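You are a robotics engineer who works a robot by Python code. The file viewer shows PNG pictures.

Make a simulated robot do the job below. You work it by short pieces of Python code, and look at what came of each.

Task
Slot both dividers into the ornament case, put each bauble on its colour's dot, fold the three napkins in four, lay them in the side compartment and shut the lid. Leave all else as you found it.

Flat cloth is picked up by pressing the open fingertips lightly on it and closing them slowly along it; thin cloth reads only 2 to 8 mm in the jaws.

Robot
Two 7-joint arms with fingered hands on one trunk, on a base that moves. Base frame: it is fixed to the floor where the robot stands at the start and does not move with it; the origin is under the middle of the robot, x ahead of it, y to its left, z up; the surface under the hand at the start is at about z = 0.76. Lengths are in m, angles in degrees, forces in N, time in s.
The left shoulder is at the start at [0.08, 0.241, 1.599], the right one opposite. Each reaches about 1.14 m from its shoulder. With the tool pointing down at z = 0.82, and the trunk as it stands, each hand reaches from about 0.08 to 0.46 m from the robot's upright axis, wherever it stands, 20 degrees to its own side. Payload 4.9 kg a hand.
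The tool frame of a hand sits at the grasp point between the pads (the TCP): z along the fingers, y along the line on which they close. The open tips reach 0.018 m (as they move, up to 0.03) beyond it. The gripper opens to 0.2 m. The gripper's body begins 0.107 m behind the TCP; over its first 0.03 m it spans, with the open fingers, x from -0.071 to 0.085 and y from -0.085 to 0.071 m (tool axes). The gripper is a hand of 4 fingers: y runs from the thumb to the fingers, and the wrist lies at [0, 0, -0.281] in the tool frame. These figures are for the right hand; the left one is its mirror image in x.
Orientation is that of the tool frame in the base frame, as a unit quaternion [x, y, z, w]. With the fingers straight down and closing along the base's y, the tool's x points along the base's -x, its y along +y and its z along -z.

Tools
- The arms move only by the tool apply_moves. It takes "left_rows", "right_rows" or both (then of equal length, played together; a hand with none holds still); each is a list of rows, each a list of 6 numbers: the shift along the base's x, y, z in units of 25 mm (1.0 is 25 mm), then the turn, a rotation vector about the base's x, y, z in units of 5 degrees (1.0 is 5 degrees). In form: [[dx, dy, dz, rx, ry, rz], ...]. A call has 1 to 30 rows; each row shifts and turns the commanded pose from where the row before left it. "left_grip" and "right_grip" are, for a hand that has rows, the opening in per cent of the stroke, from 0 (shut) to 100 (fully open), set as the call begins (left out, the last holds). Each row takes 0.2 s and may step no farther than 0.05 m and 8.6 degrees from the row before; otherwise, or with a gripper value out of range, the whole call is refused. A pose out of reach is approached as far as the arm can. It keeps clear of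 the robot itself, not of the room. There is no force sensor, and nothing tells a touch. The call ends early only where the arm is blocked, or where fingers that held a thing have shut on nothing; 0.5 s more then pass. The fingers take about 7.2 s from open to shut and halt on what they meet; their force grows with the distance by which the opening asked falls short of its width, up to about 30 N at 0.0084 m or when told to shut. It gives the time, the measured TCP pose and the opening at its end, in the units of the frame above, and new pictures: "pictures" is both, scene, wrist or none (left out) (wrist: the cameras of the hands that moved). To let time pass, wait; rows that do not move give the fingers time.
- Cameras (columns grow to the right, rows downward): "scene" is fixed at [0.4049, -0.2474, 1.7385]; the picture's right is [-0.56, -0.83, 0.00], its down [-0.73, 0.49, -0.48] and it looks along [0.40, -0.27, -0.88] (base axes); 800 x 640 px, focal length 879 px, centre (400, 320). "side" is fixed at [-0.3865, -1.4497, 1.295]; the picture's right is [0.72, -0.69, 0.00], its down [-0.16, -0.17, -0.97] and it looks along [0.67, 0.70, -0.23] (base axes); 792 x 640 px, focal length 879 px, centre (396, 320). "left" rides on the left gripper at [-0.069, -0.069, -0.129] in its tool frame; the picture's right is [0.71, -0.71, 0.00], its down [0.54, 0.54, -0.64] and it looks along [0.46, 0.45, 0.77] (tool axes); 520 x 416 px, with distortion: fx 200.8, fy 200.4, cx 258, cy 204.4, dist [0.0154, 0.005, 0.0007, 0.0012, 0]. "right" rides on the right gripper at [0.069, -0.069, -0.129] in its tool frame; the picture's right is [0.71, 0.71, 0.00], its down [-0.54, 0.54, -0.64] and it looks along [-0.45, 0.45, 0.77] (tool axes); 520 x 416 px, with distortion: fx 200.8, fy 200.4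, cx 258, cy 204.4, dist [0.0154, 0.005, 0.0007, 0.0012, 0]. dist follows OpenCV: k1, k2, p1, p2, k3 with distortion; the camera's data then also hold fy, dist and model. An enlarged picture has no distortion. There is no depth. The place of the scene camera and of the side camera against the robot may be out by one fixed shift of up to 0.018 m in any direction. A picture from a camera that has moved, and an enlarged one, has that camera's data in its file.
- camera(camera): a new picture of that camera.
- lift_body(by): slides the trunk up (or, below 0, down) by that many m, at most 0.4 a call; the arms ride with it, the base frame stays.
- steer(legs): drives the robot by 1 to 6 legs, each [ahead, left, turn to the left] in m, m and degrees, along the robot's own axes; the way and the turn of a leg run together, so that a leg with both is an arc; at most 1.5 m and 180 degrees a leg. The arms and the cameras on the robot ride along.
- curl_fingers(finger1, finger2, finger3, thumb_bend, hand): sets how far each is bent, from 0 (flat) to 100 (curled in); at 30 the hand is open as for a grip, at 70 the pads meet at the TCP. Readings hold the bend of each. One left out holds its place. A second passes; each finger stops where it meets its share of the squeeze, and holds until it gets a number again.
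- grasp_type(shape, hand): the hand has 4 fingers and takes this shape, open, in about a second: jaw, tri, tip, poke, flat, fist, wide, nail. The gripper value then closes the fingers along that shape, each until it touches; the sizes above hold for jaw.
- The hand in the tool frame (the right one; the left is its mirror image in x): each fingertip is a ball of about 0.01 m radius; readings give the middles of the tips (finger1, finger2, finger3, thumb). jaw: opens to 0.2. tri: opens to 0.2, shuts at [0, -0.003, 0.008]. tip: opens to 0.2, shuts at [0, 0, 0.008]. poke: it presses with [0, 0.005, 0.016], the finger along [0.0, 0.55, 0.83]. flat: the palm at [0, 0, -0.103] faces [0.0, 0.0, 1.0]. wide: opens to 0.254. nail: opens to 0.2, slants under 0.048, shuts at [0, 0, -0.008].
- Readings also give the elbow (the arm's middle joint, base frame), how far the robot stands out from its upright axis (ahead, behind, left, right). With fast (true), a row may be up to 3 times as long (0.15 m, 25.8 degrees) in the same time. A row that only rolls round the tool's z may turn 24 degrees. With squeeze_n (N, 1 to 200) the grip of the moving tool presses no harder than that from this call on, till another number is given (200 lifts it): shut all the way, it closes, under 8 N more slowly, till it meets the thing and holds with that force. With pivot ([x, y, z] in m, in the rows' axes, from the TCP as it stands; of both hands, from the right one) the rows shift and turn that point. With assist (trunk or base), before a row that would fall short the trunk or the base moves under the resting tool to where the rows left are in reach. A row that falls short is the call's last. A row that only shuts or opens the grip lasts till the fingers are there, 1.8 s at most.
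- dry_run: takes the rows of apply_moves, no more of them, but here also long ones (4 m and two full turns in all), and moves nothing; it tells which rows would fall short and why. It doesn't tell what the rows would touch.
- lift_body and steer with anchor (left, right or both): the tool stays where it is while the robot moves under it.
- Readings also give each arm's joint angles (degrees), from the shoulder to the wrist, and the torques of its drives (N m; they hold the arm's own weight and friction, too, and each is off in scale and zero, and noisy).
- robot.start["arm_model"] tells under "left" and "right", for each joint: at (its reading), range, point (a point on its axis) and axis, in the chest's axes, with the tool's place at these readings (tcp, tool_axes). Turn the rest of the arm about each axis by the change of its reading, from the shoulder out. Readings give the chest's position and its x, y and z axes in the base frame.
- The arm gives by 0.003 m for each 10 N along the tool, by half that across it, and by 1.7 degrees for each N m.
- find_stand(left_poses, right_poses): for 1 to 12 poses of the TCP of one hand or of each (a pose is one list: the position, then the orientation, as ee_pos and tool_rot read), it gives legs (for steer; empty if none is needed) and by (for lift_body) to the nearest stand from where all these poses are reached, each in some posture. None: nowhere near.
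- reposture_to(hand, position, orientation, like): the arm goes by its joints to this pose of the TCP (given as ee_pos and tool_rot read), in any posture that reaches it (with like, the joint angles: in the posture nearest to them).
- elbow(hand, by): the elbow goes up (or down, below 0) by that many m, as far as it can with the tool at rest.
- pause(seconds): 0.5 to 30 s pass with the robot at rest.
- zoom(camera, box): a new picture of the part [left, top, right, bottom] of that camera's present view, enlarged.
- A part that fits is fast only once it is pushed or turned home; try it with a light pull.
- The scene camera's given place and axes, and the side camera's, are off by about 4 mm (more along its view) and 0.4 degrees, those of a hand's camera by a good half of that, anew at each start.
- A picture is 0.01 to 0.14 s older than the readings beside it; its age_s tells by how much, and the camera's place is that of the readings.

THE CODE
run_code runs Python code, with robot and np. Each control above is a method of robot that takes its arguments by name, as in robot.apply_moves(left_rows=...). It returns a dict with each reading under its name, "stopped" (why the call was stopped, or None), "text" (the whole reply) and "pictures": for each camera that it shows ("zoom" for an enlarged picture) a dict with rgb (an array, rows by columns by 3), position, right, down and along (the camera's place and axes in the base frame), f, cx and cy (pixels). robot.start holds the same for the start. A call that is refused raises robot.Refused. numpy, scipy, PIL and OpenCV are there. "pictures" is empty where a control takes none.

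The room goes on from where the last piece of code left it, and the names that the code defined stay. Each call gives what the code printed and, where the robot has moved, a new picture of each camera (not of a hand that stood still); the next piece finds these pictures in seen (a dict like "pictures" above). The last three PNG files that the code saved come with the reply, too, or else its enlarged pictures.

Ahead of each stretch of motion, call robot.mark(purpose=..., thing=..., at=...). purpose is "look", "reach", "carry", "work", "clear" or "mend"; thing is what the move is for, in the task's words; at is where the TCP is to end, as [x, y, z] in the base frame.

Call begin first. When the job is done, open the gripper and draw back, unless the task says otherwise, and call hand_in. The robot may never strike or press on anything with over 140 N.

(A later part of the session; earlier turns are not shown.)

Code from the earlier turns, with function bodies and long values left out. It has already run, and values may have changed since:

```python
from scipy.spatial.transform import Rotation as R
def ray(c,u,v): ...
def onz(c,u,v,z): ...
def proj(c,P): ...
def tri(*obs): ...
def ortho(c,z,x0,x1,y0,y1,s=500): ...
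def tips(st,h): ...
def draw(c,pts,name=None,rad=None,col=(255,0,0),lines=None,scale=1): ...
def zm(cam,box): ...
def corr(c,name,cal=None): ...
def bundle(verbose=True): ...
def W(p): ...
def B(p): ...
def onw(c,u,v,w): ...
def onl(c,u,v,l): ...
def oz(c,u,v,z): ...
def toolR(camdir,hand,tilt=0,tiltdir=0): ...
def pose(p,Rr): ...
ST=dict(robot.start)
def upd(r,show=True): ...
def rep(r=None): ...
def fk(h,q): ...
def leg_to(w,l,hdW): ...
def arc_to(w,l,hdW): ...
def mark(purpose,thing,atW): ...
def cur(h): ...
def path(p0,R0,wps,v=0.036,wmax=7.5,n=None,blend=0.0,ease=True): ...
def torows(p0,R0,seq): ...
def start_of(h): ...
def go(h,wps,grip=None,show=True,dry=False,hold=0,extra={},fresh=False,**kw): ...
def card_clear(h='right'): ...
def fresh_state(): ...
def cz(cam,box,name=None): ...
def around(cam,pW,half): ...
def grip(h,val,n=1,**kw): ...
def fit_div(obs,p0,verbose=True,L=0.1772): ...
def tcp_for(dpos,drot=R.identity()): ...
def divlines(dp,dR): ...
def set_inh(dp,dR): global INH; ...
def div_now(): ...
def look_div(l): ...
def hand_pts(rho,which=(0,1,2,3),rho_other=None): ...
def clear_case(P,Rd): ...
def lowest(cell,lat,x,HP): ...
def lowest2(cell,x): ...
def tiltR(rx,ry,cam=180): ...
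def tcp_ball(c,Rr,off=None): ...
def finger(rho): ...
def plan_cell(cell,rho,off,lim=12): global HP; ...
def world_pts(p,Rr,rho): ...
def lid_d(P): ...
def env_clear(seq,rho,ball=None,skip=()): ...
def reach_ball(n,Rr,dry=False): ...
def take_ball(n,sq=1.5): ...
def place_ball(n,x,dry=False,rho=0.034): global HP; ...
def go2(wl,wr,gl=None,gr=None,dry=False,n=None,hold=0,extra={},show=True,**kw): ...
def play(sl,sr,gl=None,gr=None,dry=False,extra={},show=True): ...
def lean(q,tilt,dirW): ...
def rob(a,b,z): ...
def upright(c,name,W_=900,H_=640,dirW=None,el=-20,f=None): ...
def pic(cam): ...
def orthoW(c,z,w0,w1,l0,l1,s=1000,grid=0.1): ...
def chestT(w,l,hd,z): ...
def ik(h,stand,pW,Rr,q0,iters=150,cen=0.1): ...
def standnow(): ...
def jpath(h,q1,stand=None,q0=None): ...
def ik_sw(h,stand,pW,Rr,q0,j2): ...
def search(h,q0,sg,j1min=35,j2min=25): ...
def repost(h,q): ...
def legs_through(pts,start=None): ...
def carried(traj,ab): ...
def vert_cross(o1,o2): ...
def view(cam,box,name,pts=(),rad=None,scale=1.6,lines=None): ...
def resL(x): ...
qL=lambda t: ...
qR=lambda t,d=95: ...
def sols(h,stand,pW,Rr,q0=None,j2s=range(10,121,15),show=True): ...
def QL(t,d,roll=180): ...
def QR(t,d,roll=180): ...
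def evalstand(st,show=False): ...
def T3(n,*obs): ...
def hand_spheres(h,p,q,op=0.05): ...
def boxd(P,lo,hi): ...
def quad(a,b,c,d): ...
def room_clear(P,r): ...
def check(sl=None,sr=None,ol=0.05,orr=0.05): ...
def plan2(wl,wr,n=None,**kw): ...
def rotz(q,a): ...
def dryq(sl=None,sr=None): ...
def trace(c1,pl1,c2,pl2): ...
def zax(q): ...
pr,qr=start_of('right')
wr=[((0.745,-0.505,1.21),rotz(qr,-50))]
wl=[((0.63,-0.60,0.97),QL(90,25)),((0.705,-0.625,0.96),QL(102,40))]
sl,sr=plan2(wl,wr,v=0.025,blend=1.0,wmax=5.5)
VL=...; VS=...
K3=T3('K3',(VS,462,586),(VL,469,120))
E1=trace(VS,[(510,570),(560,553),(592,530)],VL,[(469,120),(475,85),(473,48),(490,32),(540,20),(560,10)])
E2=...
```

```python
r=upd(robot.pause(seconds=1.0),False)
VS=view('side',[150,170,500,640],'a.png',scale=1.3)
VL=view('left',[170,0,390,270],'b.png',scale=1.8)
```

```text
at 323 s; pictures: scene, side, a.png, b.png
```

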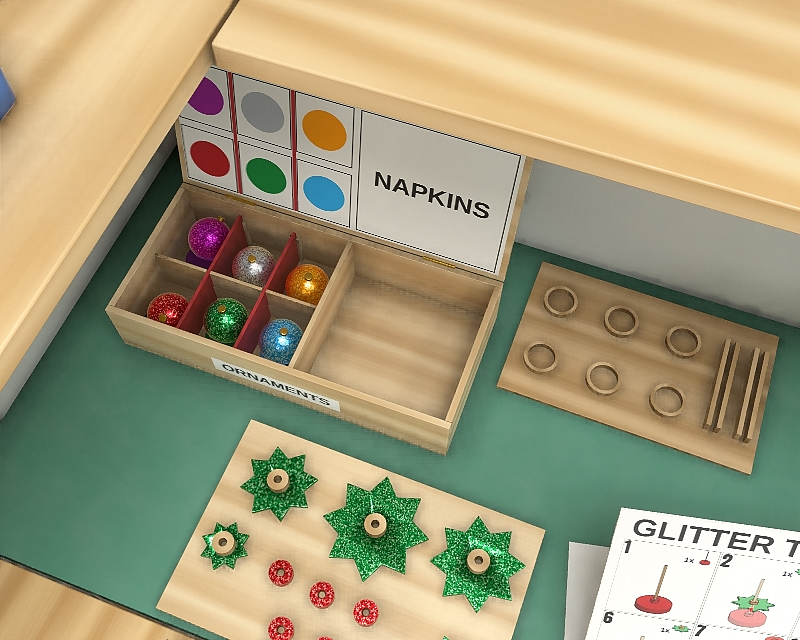

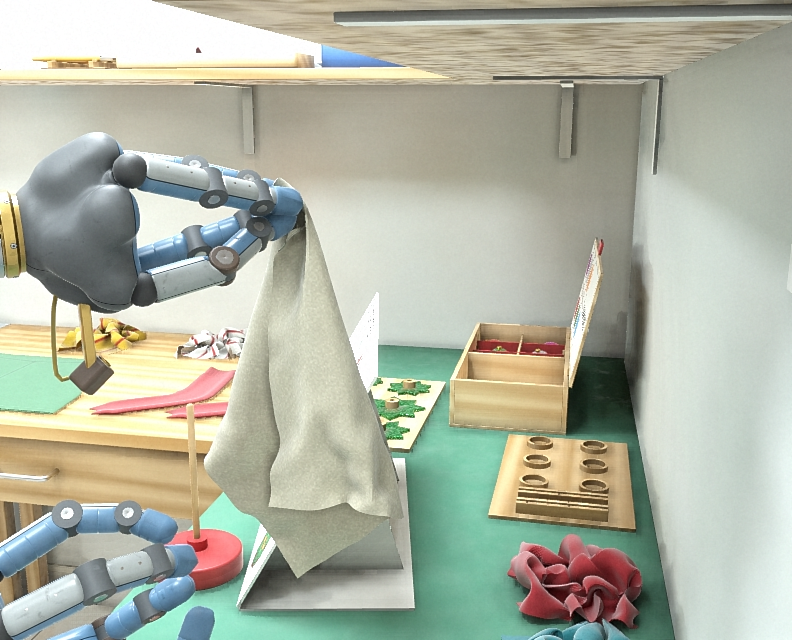

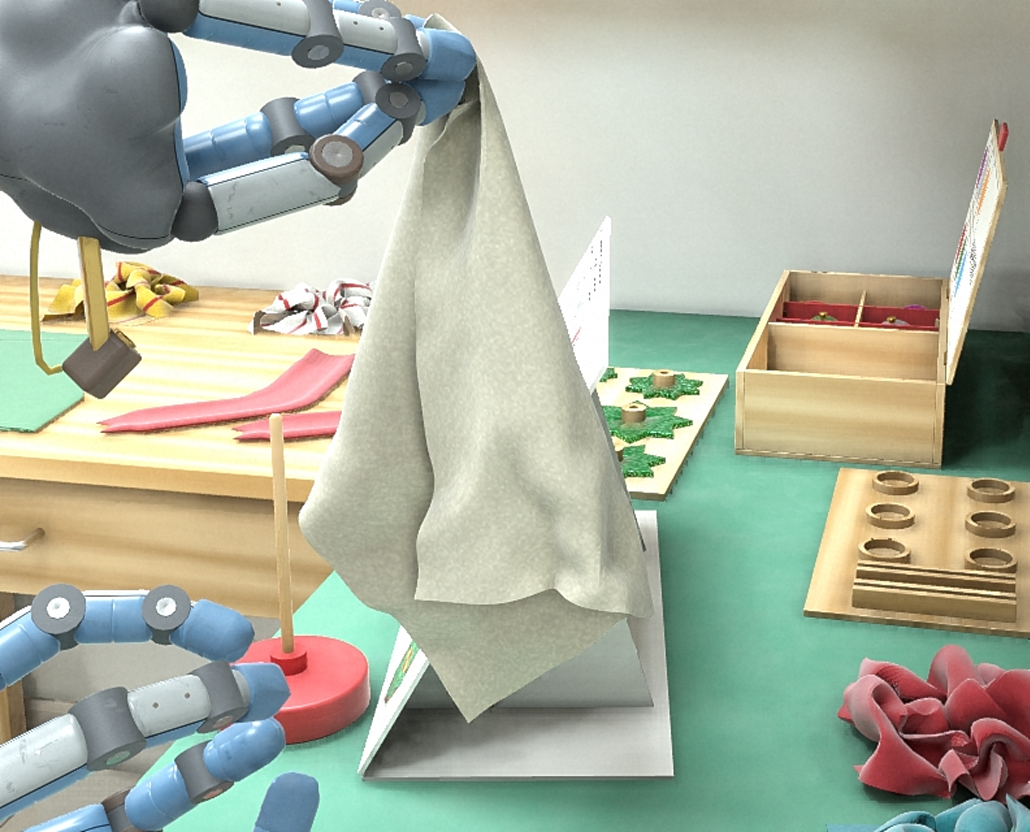

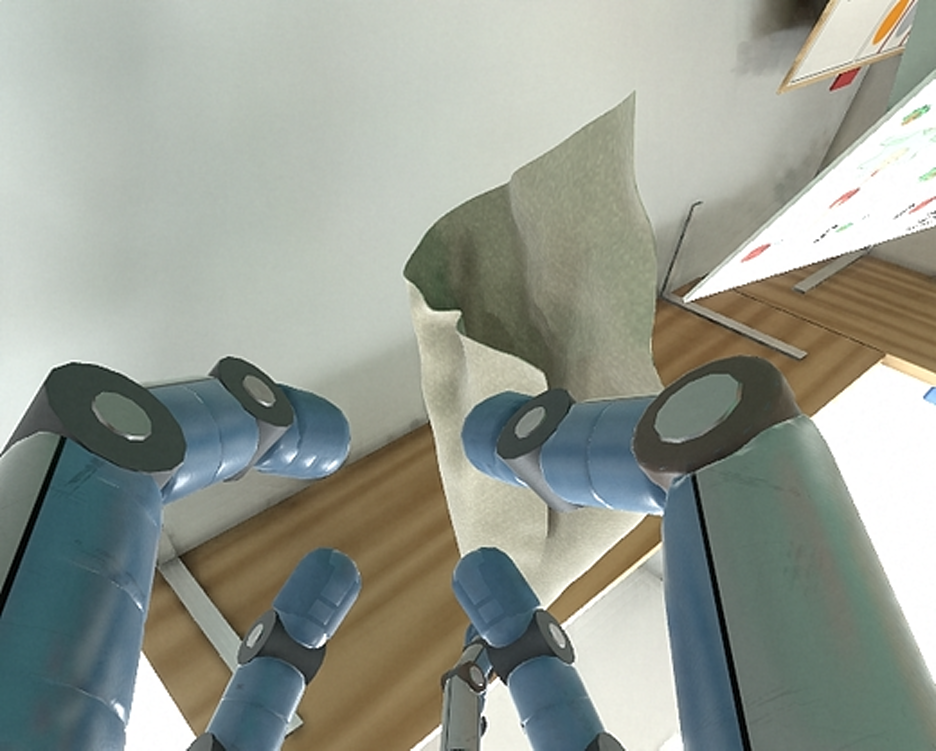

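```python
K3=T3('K3',(VS,416,598),(VL,543,373))
K2=T3('K2',(VS,470,722),(VL,635,92))
T3('w1',(VS,556,589),(VL,459,312))
T3('w2',(VS,652,614),(VL,406,275))
E1=trace(VS,[(450,601),(490,603),(525,598)],VL,[(543,373),(520,358),(490,347),(462,333),(457,320)])
for l in(-0.52,-0.5,-0.48,-0.46,-0.44): 
    p=onl(VS,300,520,l);print(p.round(3),round(np.linalg.norm(p-cur('right')[0]),3),proj(VL,B(p)).round(0))
for l in(-0.53,-0.52,-0.51,-0.5): 
    p=onl(VS,432,485,l);print(p.round(3),proj(VL,B(p)).round(0))
VS2=view('side',[190,420,410,600],'a.png',scale=1.2,pts=[K3,K2,*E1])
VR=view('right',[130,0,430,240],'c.png',scale=1.6)
```

```text
K3 [ 0.7455 -0.5215  0.973 ] [1. 1.] d from L 0.113 R 0.238
K2 [ 0.7585 -0.4851  0.8908] [0.4 0.4] d from L 0.166 R 0.32
w1 [ 0.8087 -0.5089  0.9777] [0.8 0.8] d from L 0.157 R 0.241
w2 [ 0.8515 -0.509   0.9727] [4.3 4.3] d from L 0.188 R 0.26
(450, 601) [ 0.763  -0.5229  0.9731] 0.0
(490, 603) [ 0.7823 -0.5242  0.9747] 0.0
(525, 598) [ 0.7973 -0.5192  0.9762] 0.0
[ 0.691 -0.52   1.005] 0.213 [630. 500.]
[ 0.682 -0.5    0.996] 0.223 [686. 474.]
[ 0.672 -0.48   0.987] 0.236 [744. 447.]
[ 0.663 -0.46   0.978] 0.25 [804. 419.]
[ 0.654 -0.44   0.969] 0.266 [866. 391.]
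[ 0.759 -0.53   1.032] [488. 471.]
[ 0.755 -0.52   1.028] [508. 459.]
[ 0.751 -0.51   1.023] [529. 448.]
[ 0.748 -0.5    1.019] [550. 436.]
at 327 s; pictures: a.png, c.png
```

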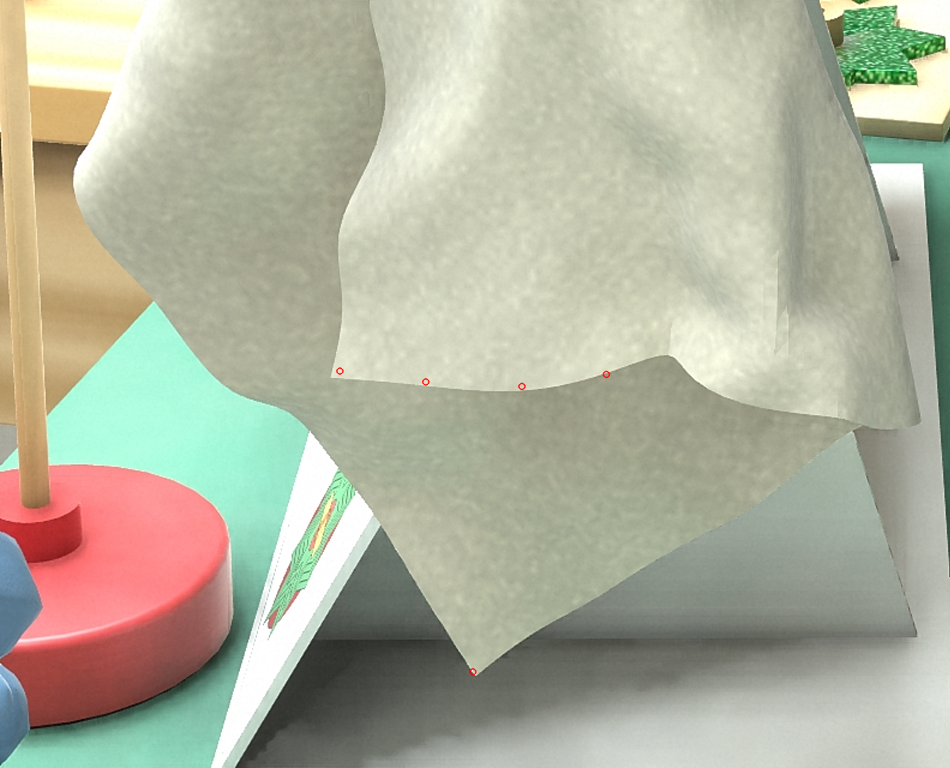

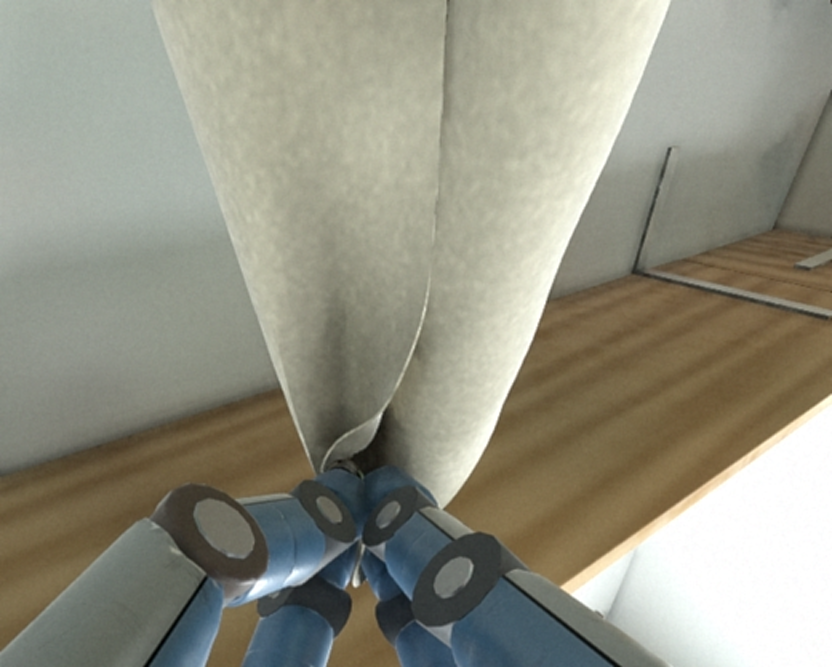

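```python
q=QL(102,28);C=np.array([0.766,-0.5225,0.993]);P=C-0.008*zax(q)
wl=[((0.705,-0.548,0.983),q),(P+[-0.03,-0.005,-0.003],q),(P,q)]
sl=path(*start_of('left'),wl,v=0.018,blend=0.7)
check(sl,None,0.045,0)
if dryq(sl,None):
    mark('reach','cream napkin',P)
    go('left',wl,grip=20,v=0.018,blend=0.7)
    VS=view('side',[190,400,410,600],'a.png',scale=1.1)
    VL=view('left',[190,110,330,230],'b.png',scale=1.6)
```

```text
clear: {'Ltable': (0.058, 1), 'Rshelf': (0.065, 8), 'LR': (0.034, 8)}
9 every row is in reach
ok t 330.2 left tcp [ 0.7596 -0.527   0.9912] err mm [ 0.5 -0.8 -0.1] rot err [-0.2   0.    0.09] grip 0.0395 elbow [ 0.118 -0.776  0.957] q [90.7, -9.8, -117.4, 88.1, -140.4, -14.4, 85.4] chest 1.3938
at 331 s; pictures: scene, left, side, a.png, b.png
```

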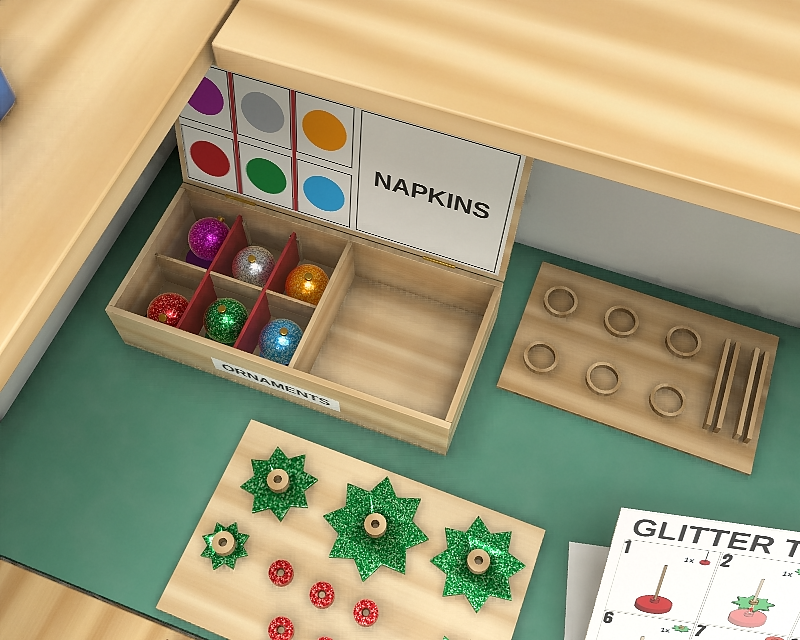

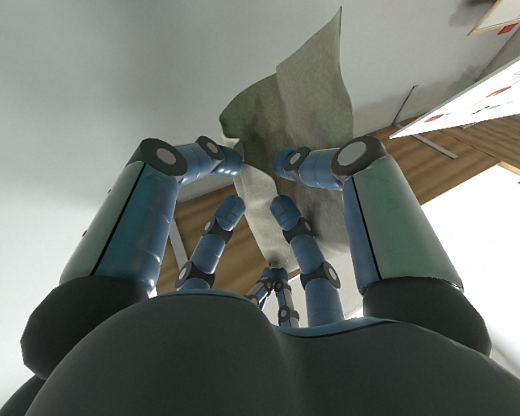

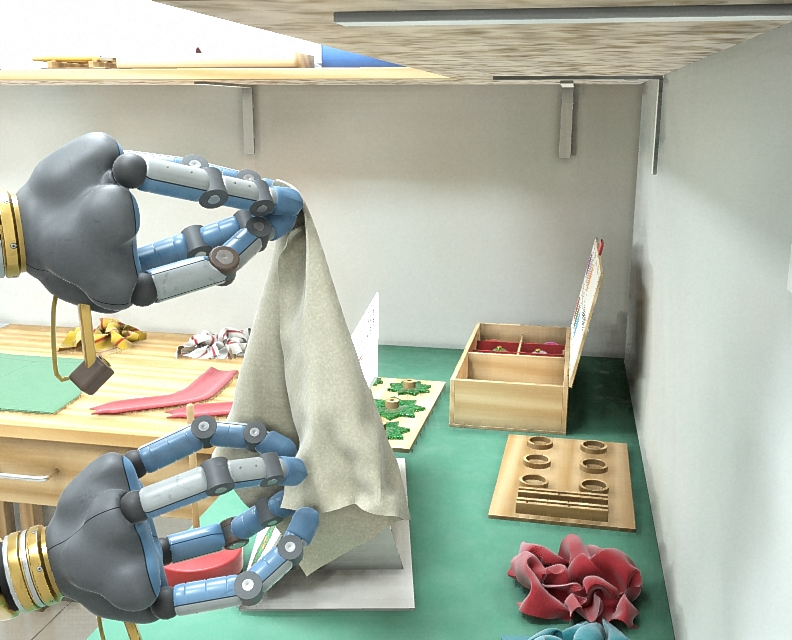

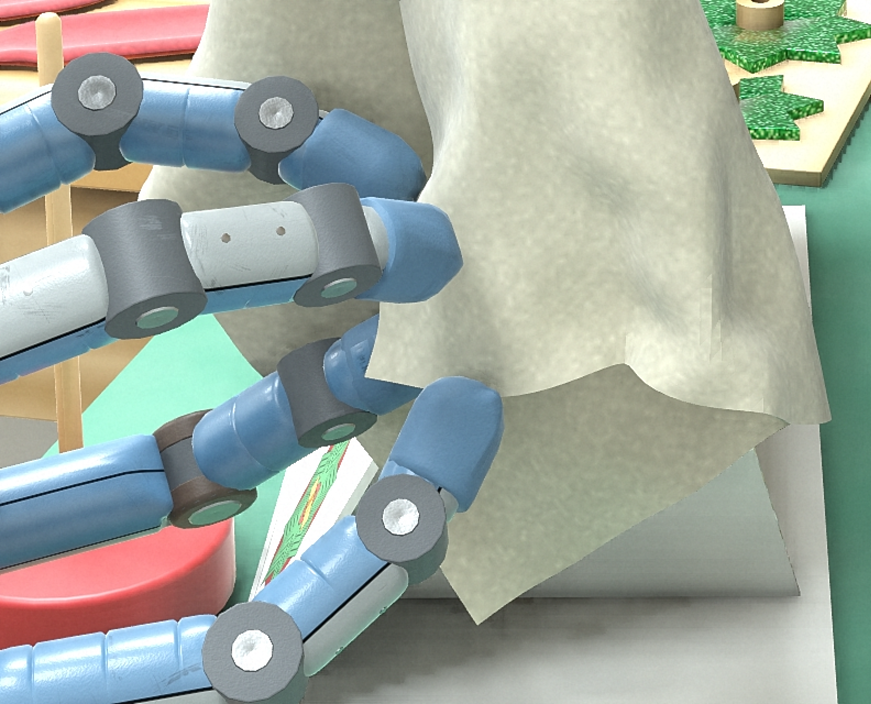

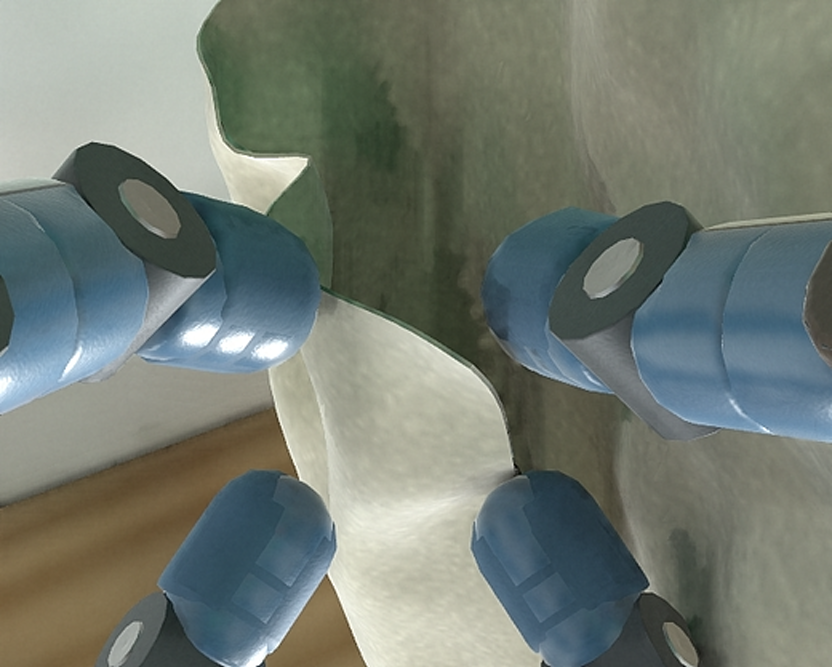

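```python
K3=T3('K3',(VS,365,376),(VL,476,370))
E2=trace(VS,[(376,340),(378,305),(425,190),(434,170),(425,120)],VL,[(476,370),(500,405),(509,450),(518,473),(530,520),(540,600)])
E1=trace(VS,[(400,385),(505,396),(560,388)],VL,[(476,370),(420,330),(320,287),(268,212)])
print(W(tips(ST,'left')).round(4))
```

```text
K3 [ 0.7543 -0.5198  0.9736] [0.7 0.7] d from L 0.02 R 0.237
(376, 340) [ 0.7566 -0.5162  0.9807] 0.0
(378, 305) [ 0.7562 -0.5132  0.988 ] 0.0
(425, 190) [ 0.765  -0.5034  1.0133] 0.0
(434, 170) [ 0.7667 -0.5015  1.0176] 0.0
(425, 120) [ 0.7642 -0.4994  1.0289] 0.1
(400, 385) [ 0.7645 -0.5235  0.9736] 0.0
(505, 396) [ 0.7912 -0.5296  0.9763] 0.0
(560, 388) [ 0.8035 -0.5281  0.9791] 0.3
[[ 0.7805 -0.5404  0.9724]
 [ 0.772  -0.5429  1.0129]
 [ 0.7526 -0.5071  1.0129]
 [ 0.7596 -0.5026  0.9718]]
at 331 s; pictures: none, as the robot has not moved
```

```python
p0,q0=start_of('left')
for sg in(1,-1):
    q1=q0*R.from_euler('z',20*sg,degrees=True)
    tp=p0+W(q1.apply(np.array(ST['left_fingertips'])))
    if tp[2][1]>-0.506: break
print(sg,tp.round(4))
go('left',[(p0+[0,0.004,-0.002],q1),(p0+[0.008,0.005,-0.002],q1)],n=4)
grip('left',0,n=6)
VS=view('side',[190,400,410,600],'a.png',scale=1.1)
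VL=view('left',[190,110,330,230],'b.png',scale=1.6)
```

```text
-1 [[ 0.7812 -0.5456  0.981 ]
 [ 0.7665 -0.5355  1.0185]
 [ 0.7509 -0.5004  1.0049]
 [ 0.7643 -0.5087  0.9661]]
ok t 334.4 left tcp [ 0.7675 -0.522   0.9889] err mm [ 0.4 -0.8 -0.4] rot err [-0.08  0.1  -0.03] grip 0.0395 elbow [ 0.125 -0.77   0.957] q [97.7, -10.1, -124.3, 86.6, -141.8, -14.5, 107.1] chest 1.3933
None t 337.5 tcp [ 0.7676 -0.5222  0.9889] grip 0.0 [67.0, 68.0, 68.0, 70.0] [[-0.0088, 0.0031, 0.0122], [0.0019, 0.0096, 0.011], [0.011, -0.0006, 0.0111], [0.0002, -0.0087, 0.0082]]
at 339 s; pictures: scene, left, side, a.png, b.png
```

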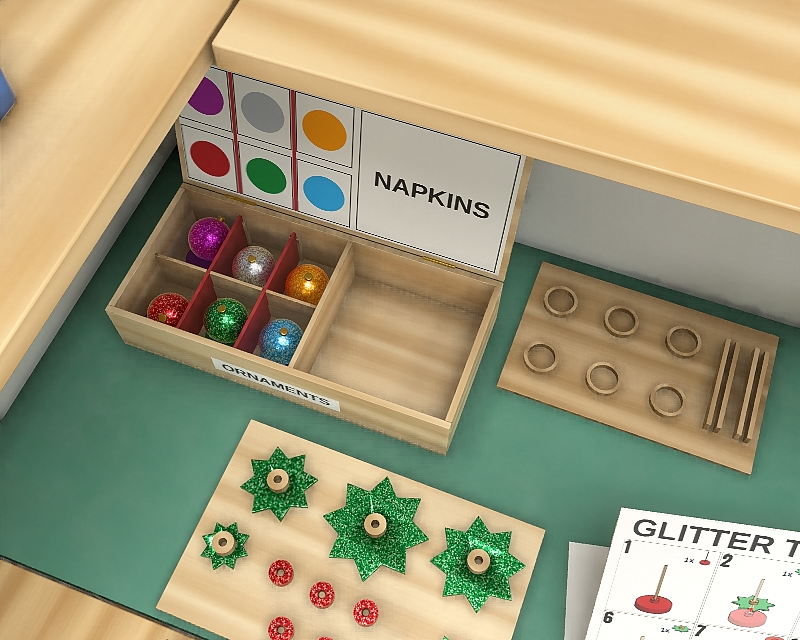

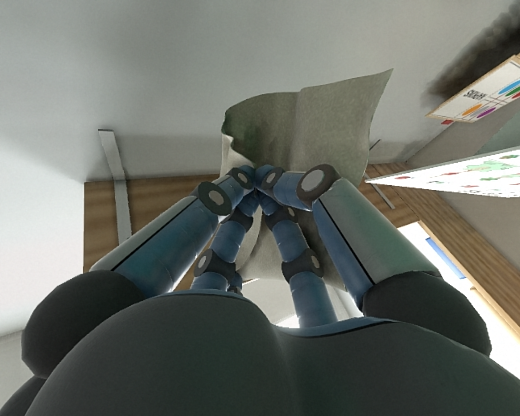

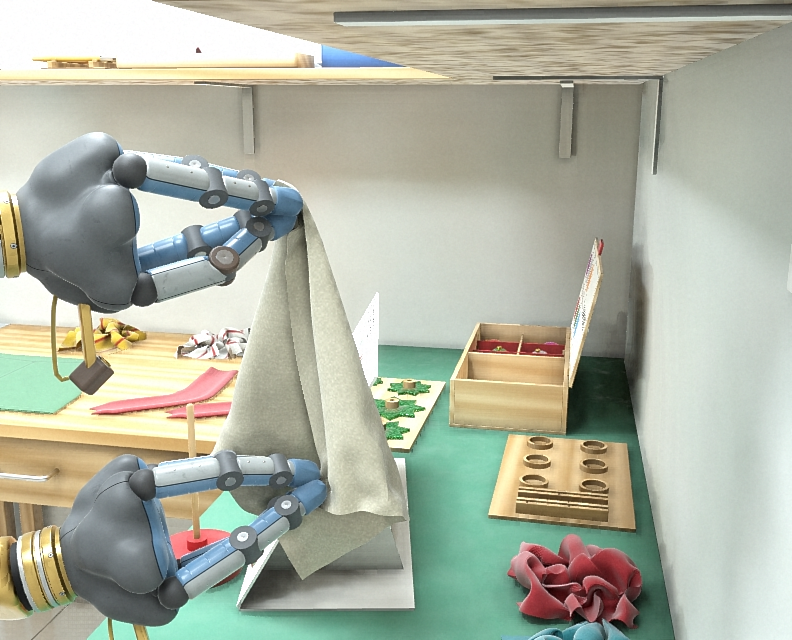

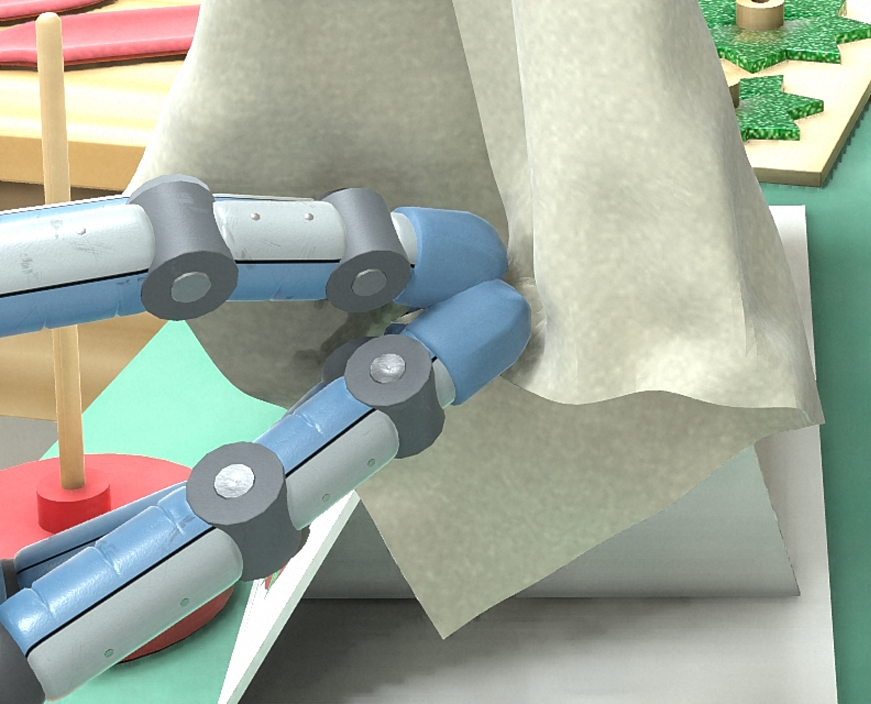

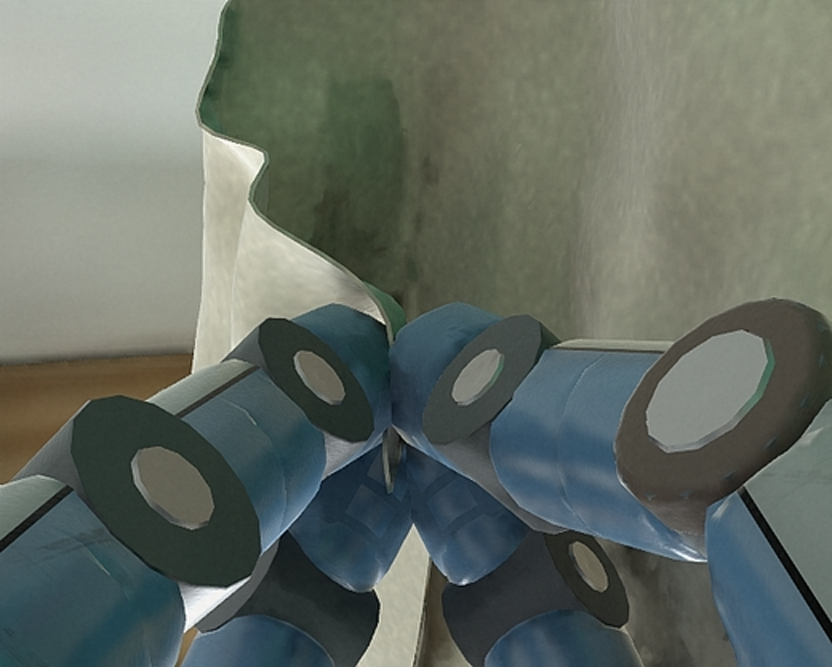

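```python
def sm(t): t=np.clip(t,0,1);return t*t*(3-2*t)
def lin(t,a=0.12):
    t=np.clip(t,0,1);v=1/(1-a)
    return v*t*t/(2*a) if t<a else (1-v*(1-t)**2/(2*a) if t>1-a else v*(t-a/2))
def ip(t,ts,vs):
    from scipy.interpolate import PchipInterpolator
    return PchipInterpolator(ts,np.array(vs,float),axis=0)(t)
def params(h,q):
    z=zax(q);t=np.degrees(np.arccos(-z[2]));d=np.degrees(np.arctan2(z[1],z[0]))
    Q=QL if h=='left' else QR
    rv=(Q(t,d,0).inv()*q).as_rotvec();return t,d,(-np.degrees(rv[2]))%360
print(params('left',start_of('left')[1]),params('right',start_of('right')[1]))
def pseq(h,ts,ps,os,N,ease=lin):
    Q=QL if h=='left' else QR
    return [(ip(ease(i/N),ts,ps),Q(*ip(ease(i/N),ts,os))) for i in range(1,N+1)]
def steps(h,s):
    rows=np.array(torows(*start_of(h),s));return round(np.linalg.norm(rows[:,:3],axis=1).max()*0.025,3),round(np.linalg.norm(rows[:,3:],axis=1).max()*5,1)
def cen(s): return s[0]+0.008*zax(s[1])
pl,ql=start_of('left');pr,qr=start_of('right');ol=params('left',ql);orr=params('right',qr)
N=30
sl=pseq('left',[0,0.3,0.65,1],[pl,(0.735,-0.54,0.99),(0.655,-0.575,1.02),(0.602,-0.60,1.07)],[ol,(90,28,190),(68,35,165),(50,50,135)],N)
sr=pseq('right',[0,0.3,0.65,1],[pr,(0.75,-0.52,1.195),(0.795,-0.56,1.14),(0.828,-0.60,1.07)],[orr,(88,48,122),(70,72,50),(50,92,-15)],N)
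print(steps('left',sl),steps('right',sr),[round(np.linalg.norm(cen(a)-cen(b)),3) for a,b in zip(sl,sr)])
check(sl,sr,0,0);dryq(sl,sr)
```

```text
(np.float64(102.00000000000001), np.float64(28.0), np.float64(199.99999999999997)) (np.float64(92.0), np.float64(37.99999999999999), np.float64(179.99999999999994))
(np.float64(0.011), np.float64(3.9)) (np.float64(0.01), np.float64(8.3)) [np.float64(0.221), np.float64(0.221), np.float64(0.221), np.float64(0.219), np.float64(0.218), np.float64(0.216), np.float64(0.213), np.float64(0.211), np.float64(0.208), np.float64(0.206), np.float64(0.202), np.float64(0.197), np.float64(0.192), np.float64(0.188), np.float64(0.184), np.float64(0.182), np.float64(0.181), np.float64(0.182), np.float64(0.183), np.float64(0.184), np.float64(0.186), np.float64(0.189), np.float64(0.192), np.float64(0.197), np.float64(0.202), np.float64(0.207), np.float64(0.213), np.float64(0.218), np.float64(0.221), np.float64(0.222)]
clear: {'Rshelf': (0.032, 22), 'LR': (0.033, 3)}
30 every row is in reach
at 340 s; pictures: scene, side
```

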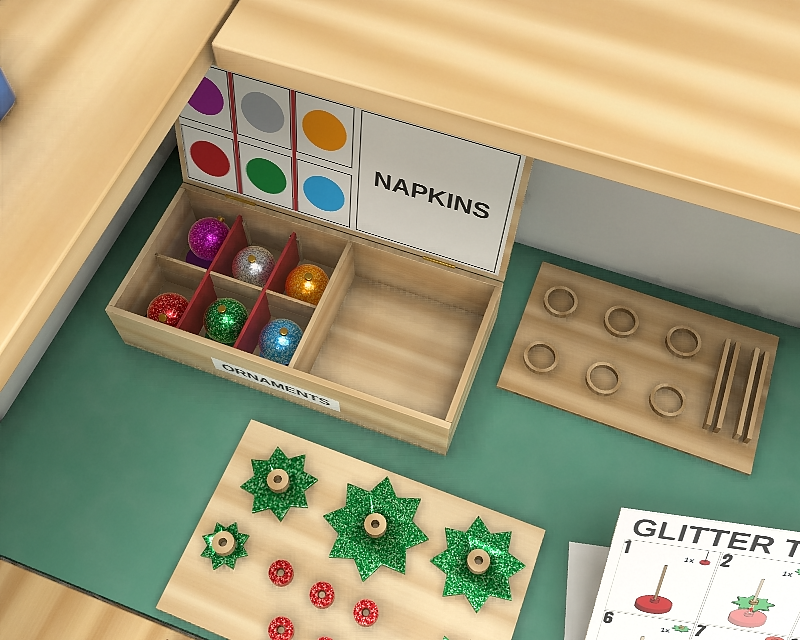

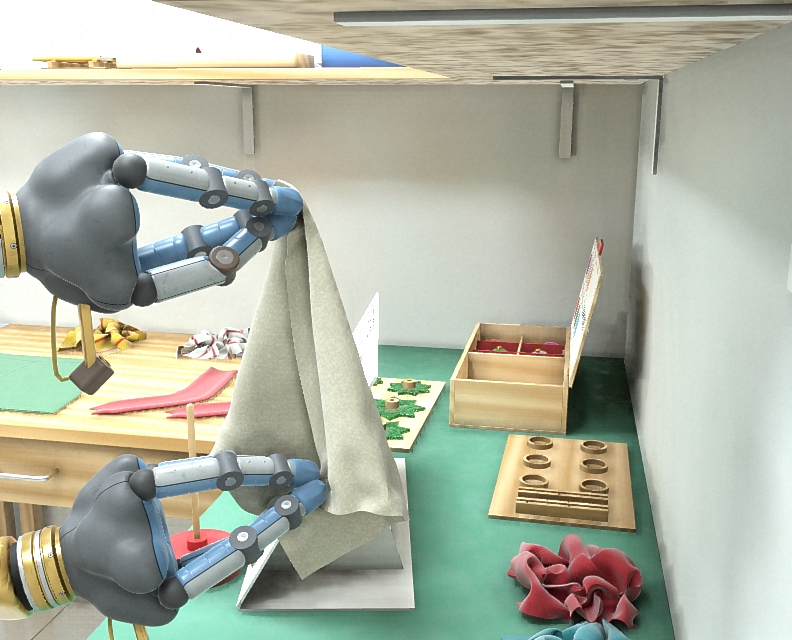

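```python
sl=pseq('left',[0,0.3,0.65,1],[pl,(0.735,-0.54,0.995),(0.655,-0.575,1.02),(0.607,-0.60,1.07)],[ol,(90,28,190),(68,35,165),(50,50,135)],N)
sr=pseq('right',[0,0.3,0.65,1],[pr,(0.75,-0.52,1.192),(0.793,-0.56,1.138),(0.822,-0.60,1.07)],[orr,(88,48,122),(70,72,50),(50,92,-15)],N)
mark('work','cream napkin',sr[-1][0])
play(sl,sr)
print(ST['left_fingertips'],ST['right_fingertips'])
UL=upright(pic('left'),'a.png',f=380,dirW=20,el=-45,W_=800,H_=700)
UR=upright(pic('right'),'b.png',f=380,dirW=120,el=-70,W_=800,H_=700)
```

```text
ok t 346.5 chest 1.3932
  left tcp [ 0.6077 -0.6015  1.0705] err mm [ 0.7 -1.5  0.5] rot 0.3 grip 0.0 elbow [ 0.162 -0.871  0.988] q [80.5, -22.4, -120.2, 126.5, -48.1, -88.0, -70.6]
  right tcp [ 0.8232 -0.6003  1.0704] err mm [ 1.2 -0.3  0.4] rot 0.1 grip 0.0 elbow [ 0.564 -1.012  0.999] q [28.5, 23.6, -17.3, 111.2, 48.2, -96.6, 113.6]
[[-0.0091, 0.0022, 0.012], [0.0019, 0.0096, 0.011], [0.011, -0.0006, 0.0111], [0.0002, -0.0087, 0.0082]] [[0.0062, 0.0091, 0.0116], [-0.0071, 0.0122, 0.0125], [-0.0105, -0.0032, 0.0141], [-0.0006, -0.0051, 0.0079]]
at 348 s; pictures: scene, right, left, side, a.png, b.png
```

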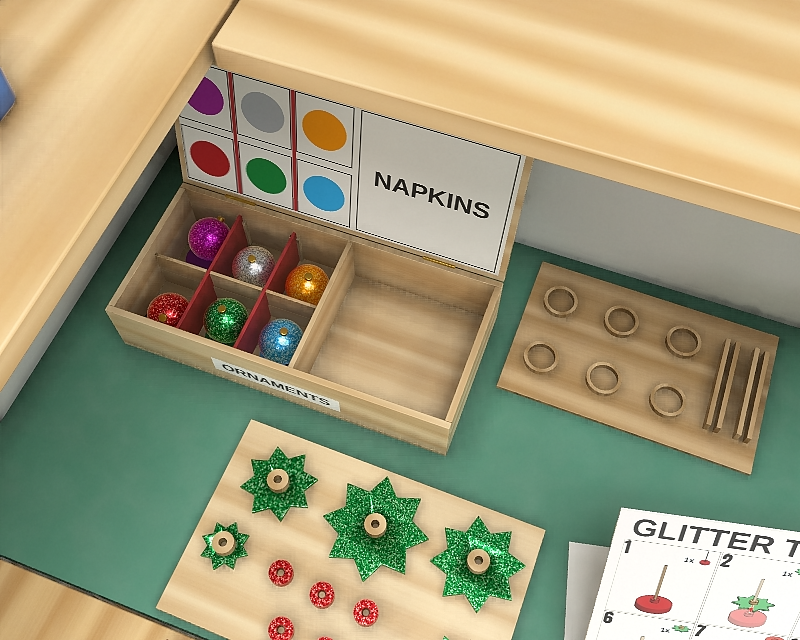

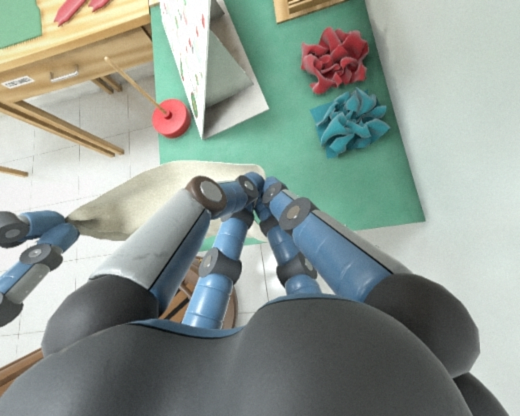

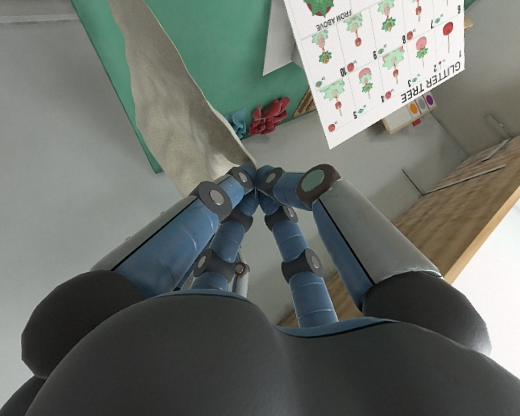

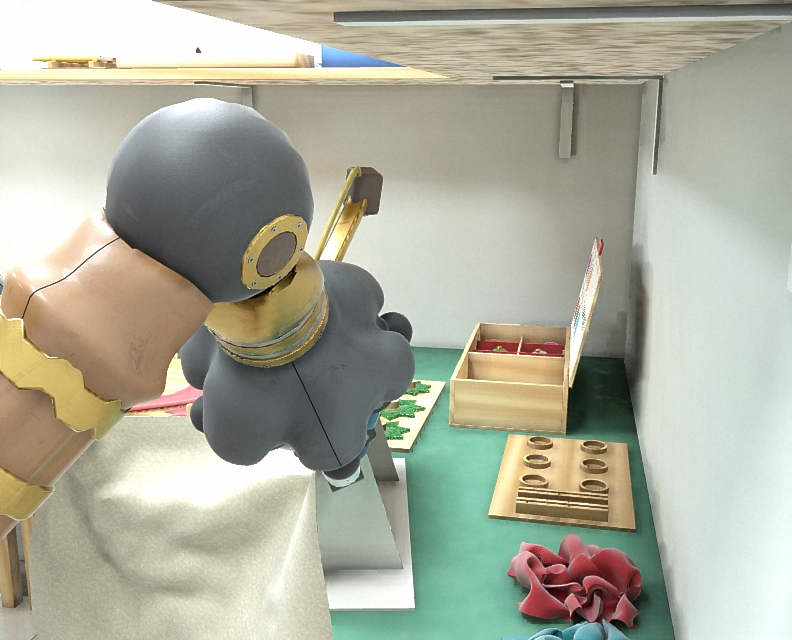

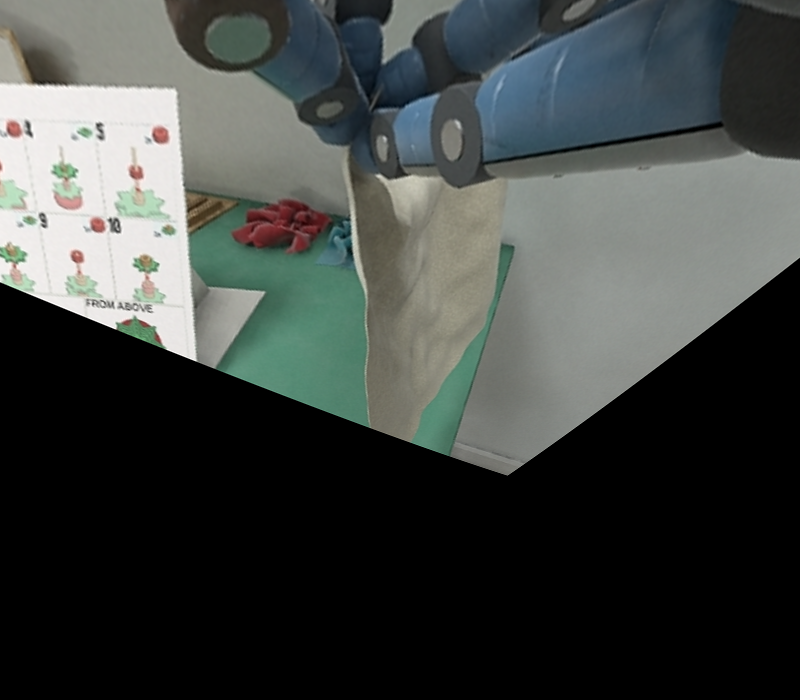

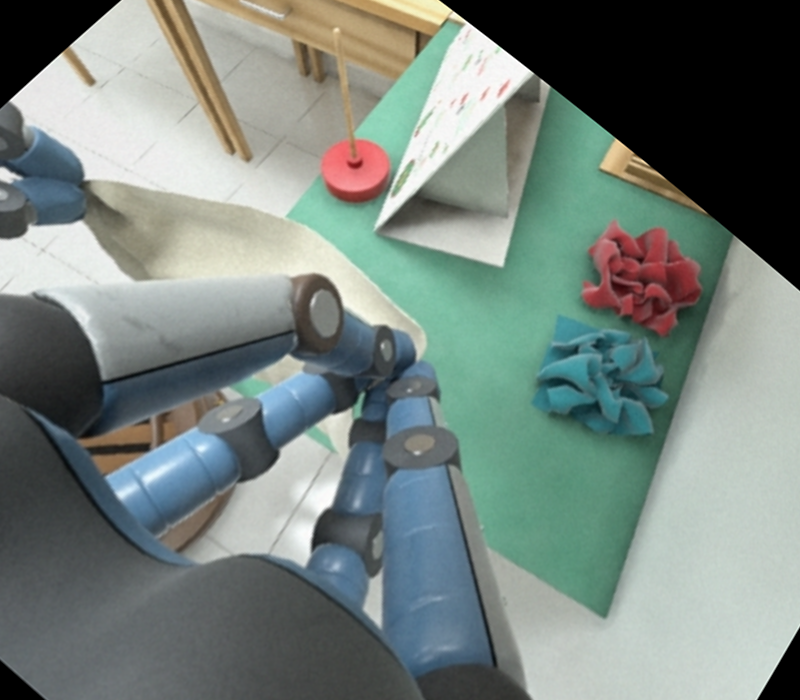

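```python
VL=view('left',[80,0,300,220],'a.png',scale=1.8)
VR=view('right',[50,130,310,290],'b.png',scale=1.9)
VS=view('side',[0,380,360,640],'c.png',scale=1.1)
```

```text
at 351 s; pictures: a.png, b.png, c.png
```

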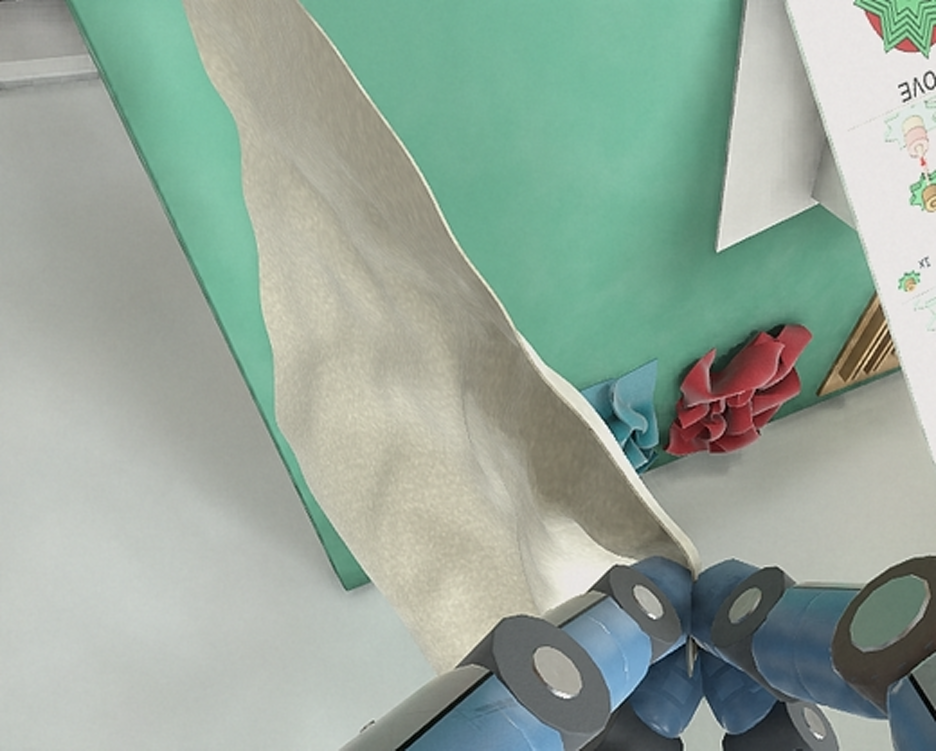

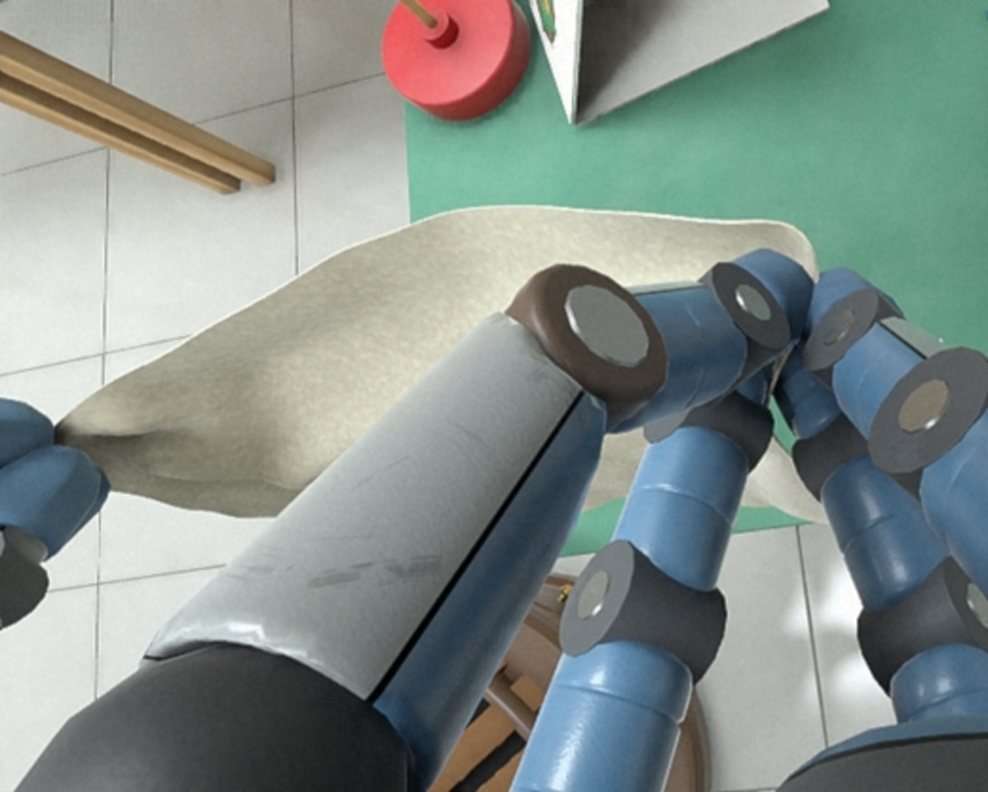

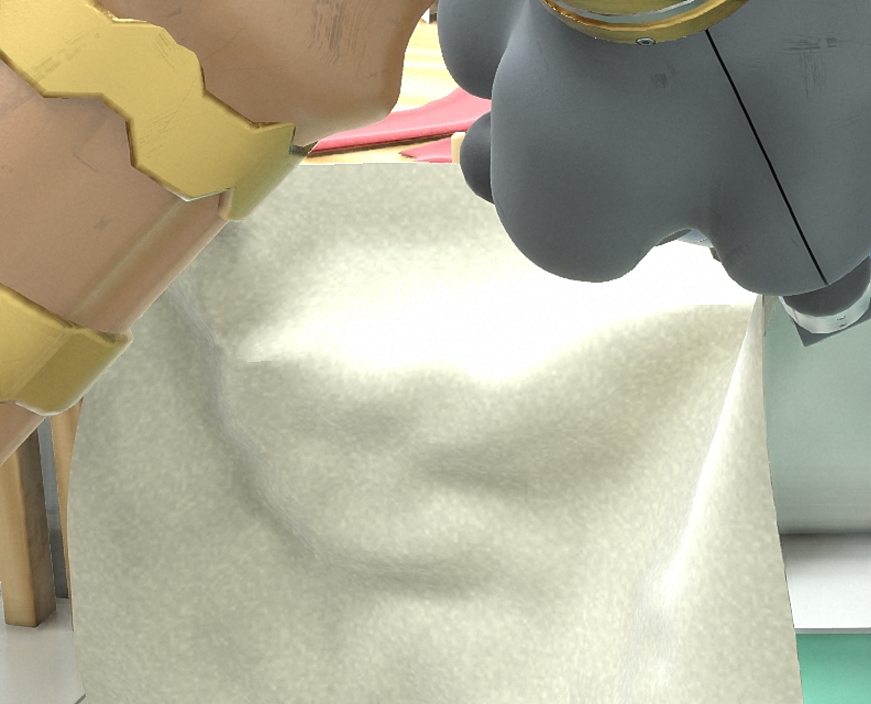

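```python
hem=np.array([oz(VR,u,v,z) for u,v,z in[(55,432,1.066),(110,383,1.066),(200,335,1.064),(330,256,1.06),(450,210,1.06),(550,207,1.06),(700,220,1.064),(785,222,1.068),(815,262,1.072)]]);print(hem.round(3))
print('hem',np.linalg.norm(np.diff(hem,axis=0),axis=1).sum(), cen(cur('left')),cen(cur('right')))
print(trace(VS,[(330,164),(440,163)],VR,[(200,335),(330,256),(450,210),(550,207),(700,220)]))
for l in(-0.58,-0.6,-0.62):
    print(l,onl(VS,68,540,l).round(3),onl(VS,85,700,l).round(3),onl(VS,803,700,l).round(3))
print('side hem left');trace(VS,[(80,420),(68,540),(85,700)],VL,[(695,570),(640,478),(590,415),(518,333),(465,257),(412,165),(330,45),(300,0)])
print('side hem right');trace(VS,[(768,420),(785,560),(803,700)],VL,[(435,672),(370,580),(320,510),(276,420),(260,260)])
for l in(-0.6,-0.62,-0.64): print(l,[onl(VL,u,v,l).round(3) for u,v in[(186,10),(240,130),(262,300),(276,420),(370,580)]])
```

```text
[[ 0.626 -0.588  1.066]
 [ 0.644 -0.578  1.066]
 [ 0.67  -0.569  1.064]
 [ 0.705 -0.554  1.06 ]
 [ 0.741 -0.549  1.06 ]
 [ 0.768 -0.554  1.06 ]
 [ 0.807 -0.567  1.064]
 [ 0.827 -0.573  1.068]
 [ 0.833 -0.585  1.072]]
hem 0.22644734957171644 [ 0.6117 -0.5968  1.0654] [ 0.823  -0.5941  1.0653]
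(330, 164) [ 0.6605 -0.5666  1.0584] 1.9
(440, 163) [ 0.692  -0.5577  1.0593] 0.1
[[ 0.6605 -0.5666  1.0584]
 [ 0.692  -0.5577  1.0593]]
-0.58 [ 0.563 -0.58   0.926] [ 0.563 -0.58   0.866] [ 0.814 -0.58   0.9  ]
-0.6 [ 0.577 -0.6    0.939] [ 0.578 -0.6    0.881] [ 0.82  -0.6    0.913]
-0.62 [ 0.592 -0.62   0.951] [ 0.592 -0.62   0.896] [ 0.825 -0.62   0.927]
side hem left
(80, 420) [ 0.5899 -0.6055  0.9843] 0.1
(68, 540) [ 0.5832 -0.6079  0.9438] 0.0
(85, 700) [ 0.5859 -0.6085  0.8898] 2.2
side hem right
(768, 420) [ 0.8092 -0.628   0.9937] 22.8
(785, 560) [ 0.8224 -0.6347  0.9732] 6.1
(803, 700) [ 0.8306 -0.6393  0.9398] 0.3
-0.6 [array([ 0.7  , -0.6  ,  0.698]), array([ 0.729, -0.6  ,  0.726]), array([ 0.954, -0.6  ,  0.581]), array([ 1.529, -0.6  ,  0.205]), array([ 1.491, -0.6  ,  0.545])]
-0.62 [array([ 0.629, -0.62 ,  0.82 ]), array([ 0.649, -0.62 ,  0.84 ]), array([ 0.806, -0.62 ,  0.739]), array([ 1.207, -0.62 ,  0.476]), array([ 1.181, -0.62 ,  0.713])]
-0.64 [array([ 0.557, -0.64 ,  0.942]), array([ 0.569, -0.64 ,  0.953]), array([ 0.658, -0.64 ,  0.896]), array([ 0.884, -0.64 ,  0.747]), array([ 0.87 , -0.64 ,  0.881])]
at 351 s; pictures: none, as the robot has not moved
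```

```python
def lay_seq(ts,lz,oL,oR,wL,wR,N,ease=lin):
    out=[]
    for h,os,ws,Q in(('left',oL,wL,QL),('right',oR,wR,QR)):
        p0,q0=start_of(h);c0=cen((p0,q0));o0=list(params(h,q0));o0[2]=os[0][2]+((o0[2]-os[0][2]+180)%360-180)
        ps=[c0]+[(w,l,z) for w,(l,z) in zip(ws,lz)]
        s=pseq(h,ts,ps,[o0]+list(os),N,ease);out.append([(p-0.008*zax(q),q) for p,q in s])
    return out
ts=[0,0.25,0.48,0.68,0.85,1]
lz=[(-0.68,1.035),(-0.69,0.935),(-0.625,0.875),(-0.555,0.853),(-0.495,0.85)]
oL=[(50,50,135),(50,52,135),(48,55,135),(45,55,135),(45,55,135)]
oR=[(50,92,-20),(50,92,-25),(48,92,-30),(45,92,-30),(45,92,-30)]
sl,sr=lay_seq(ts,lz,oL,oR,[0.604]*5,[0.831]*5,22)
print(steps('left',sl),steps('right',sr));check(sl,sr,0,0);dryq(sl,sr)
```

```text
(np.float64(0.027), np.float64(1.2)) (np.float64(0.027), np.float64(1.7))
clear: {'Ltable': (0.071, 20), 'Rtable': (0.072, 19), 'Rshelf': (0.052, 0)}
22 every row is in reach
at 351 s; pictures: scene, side
```

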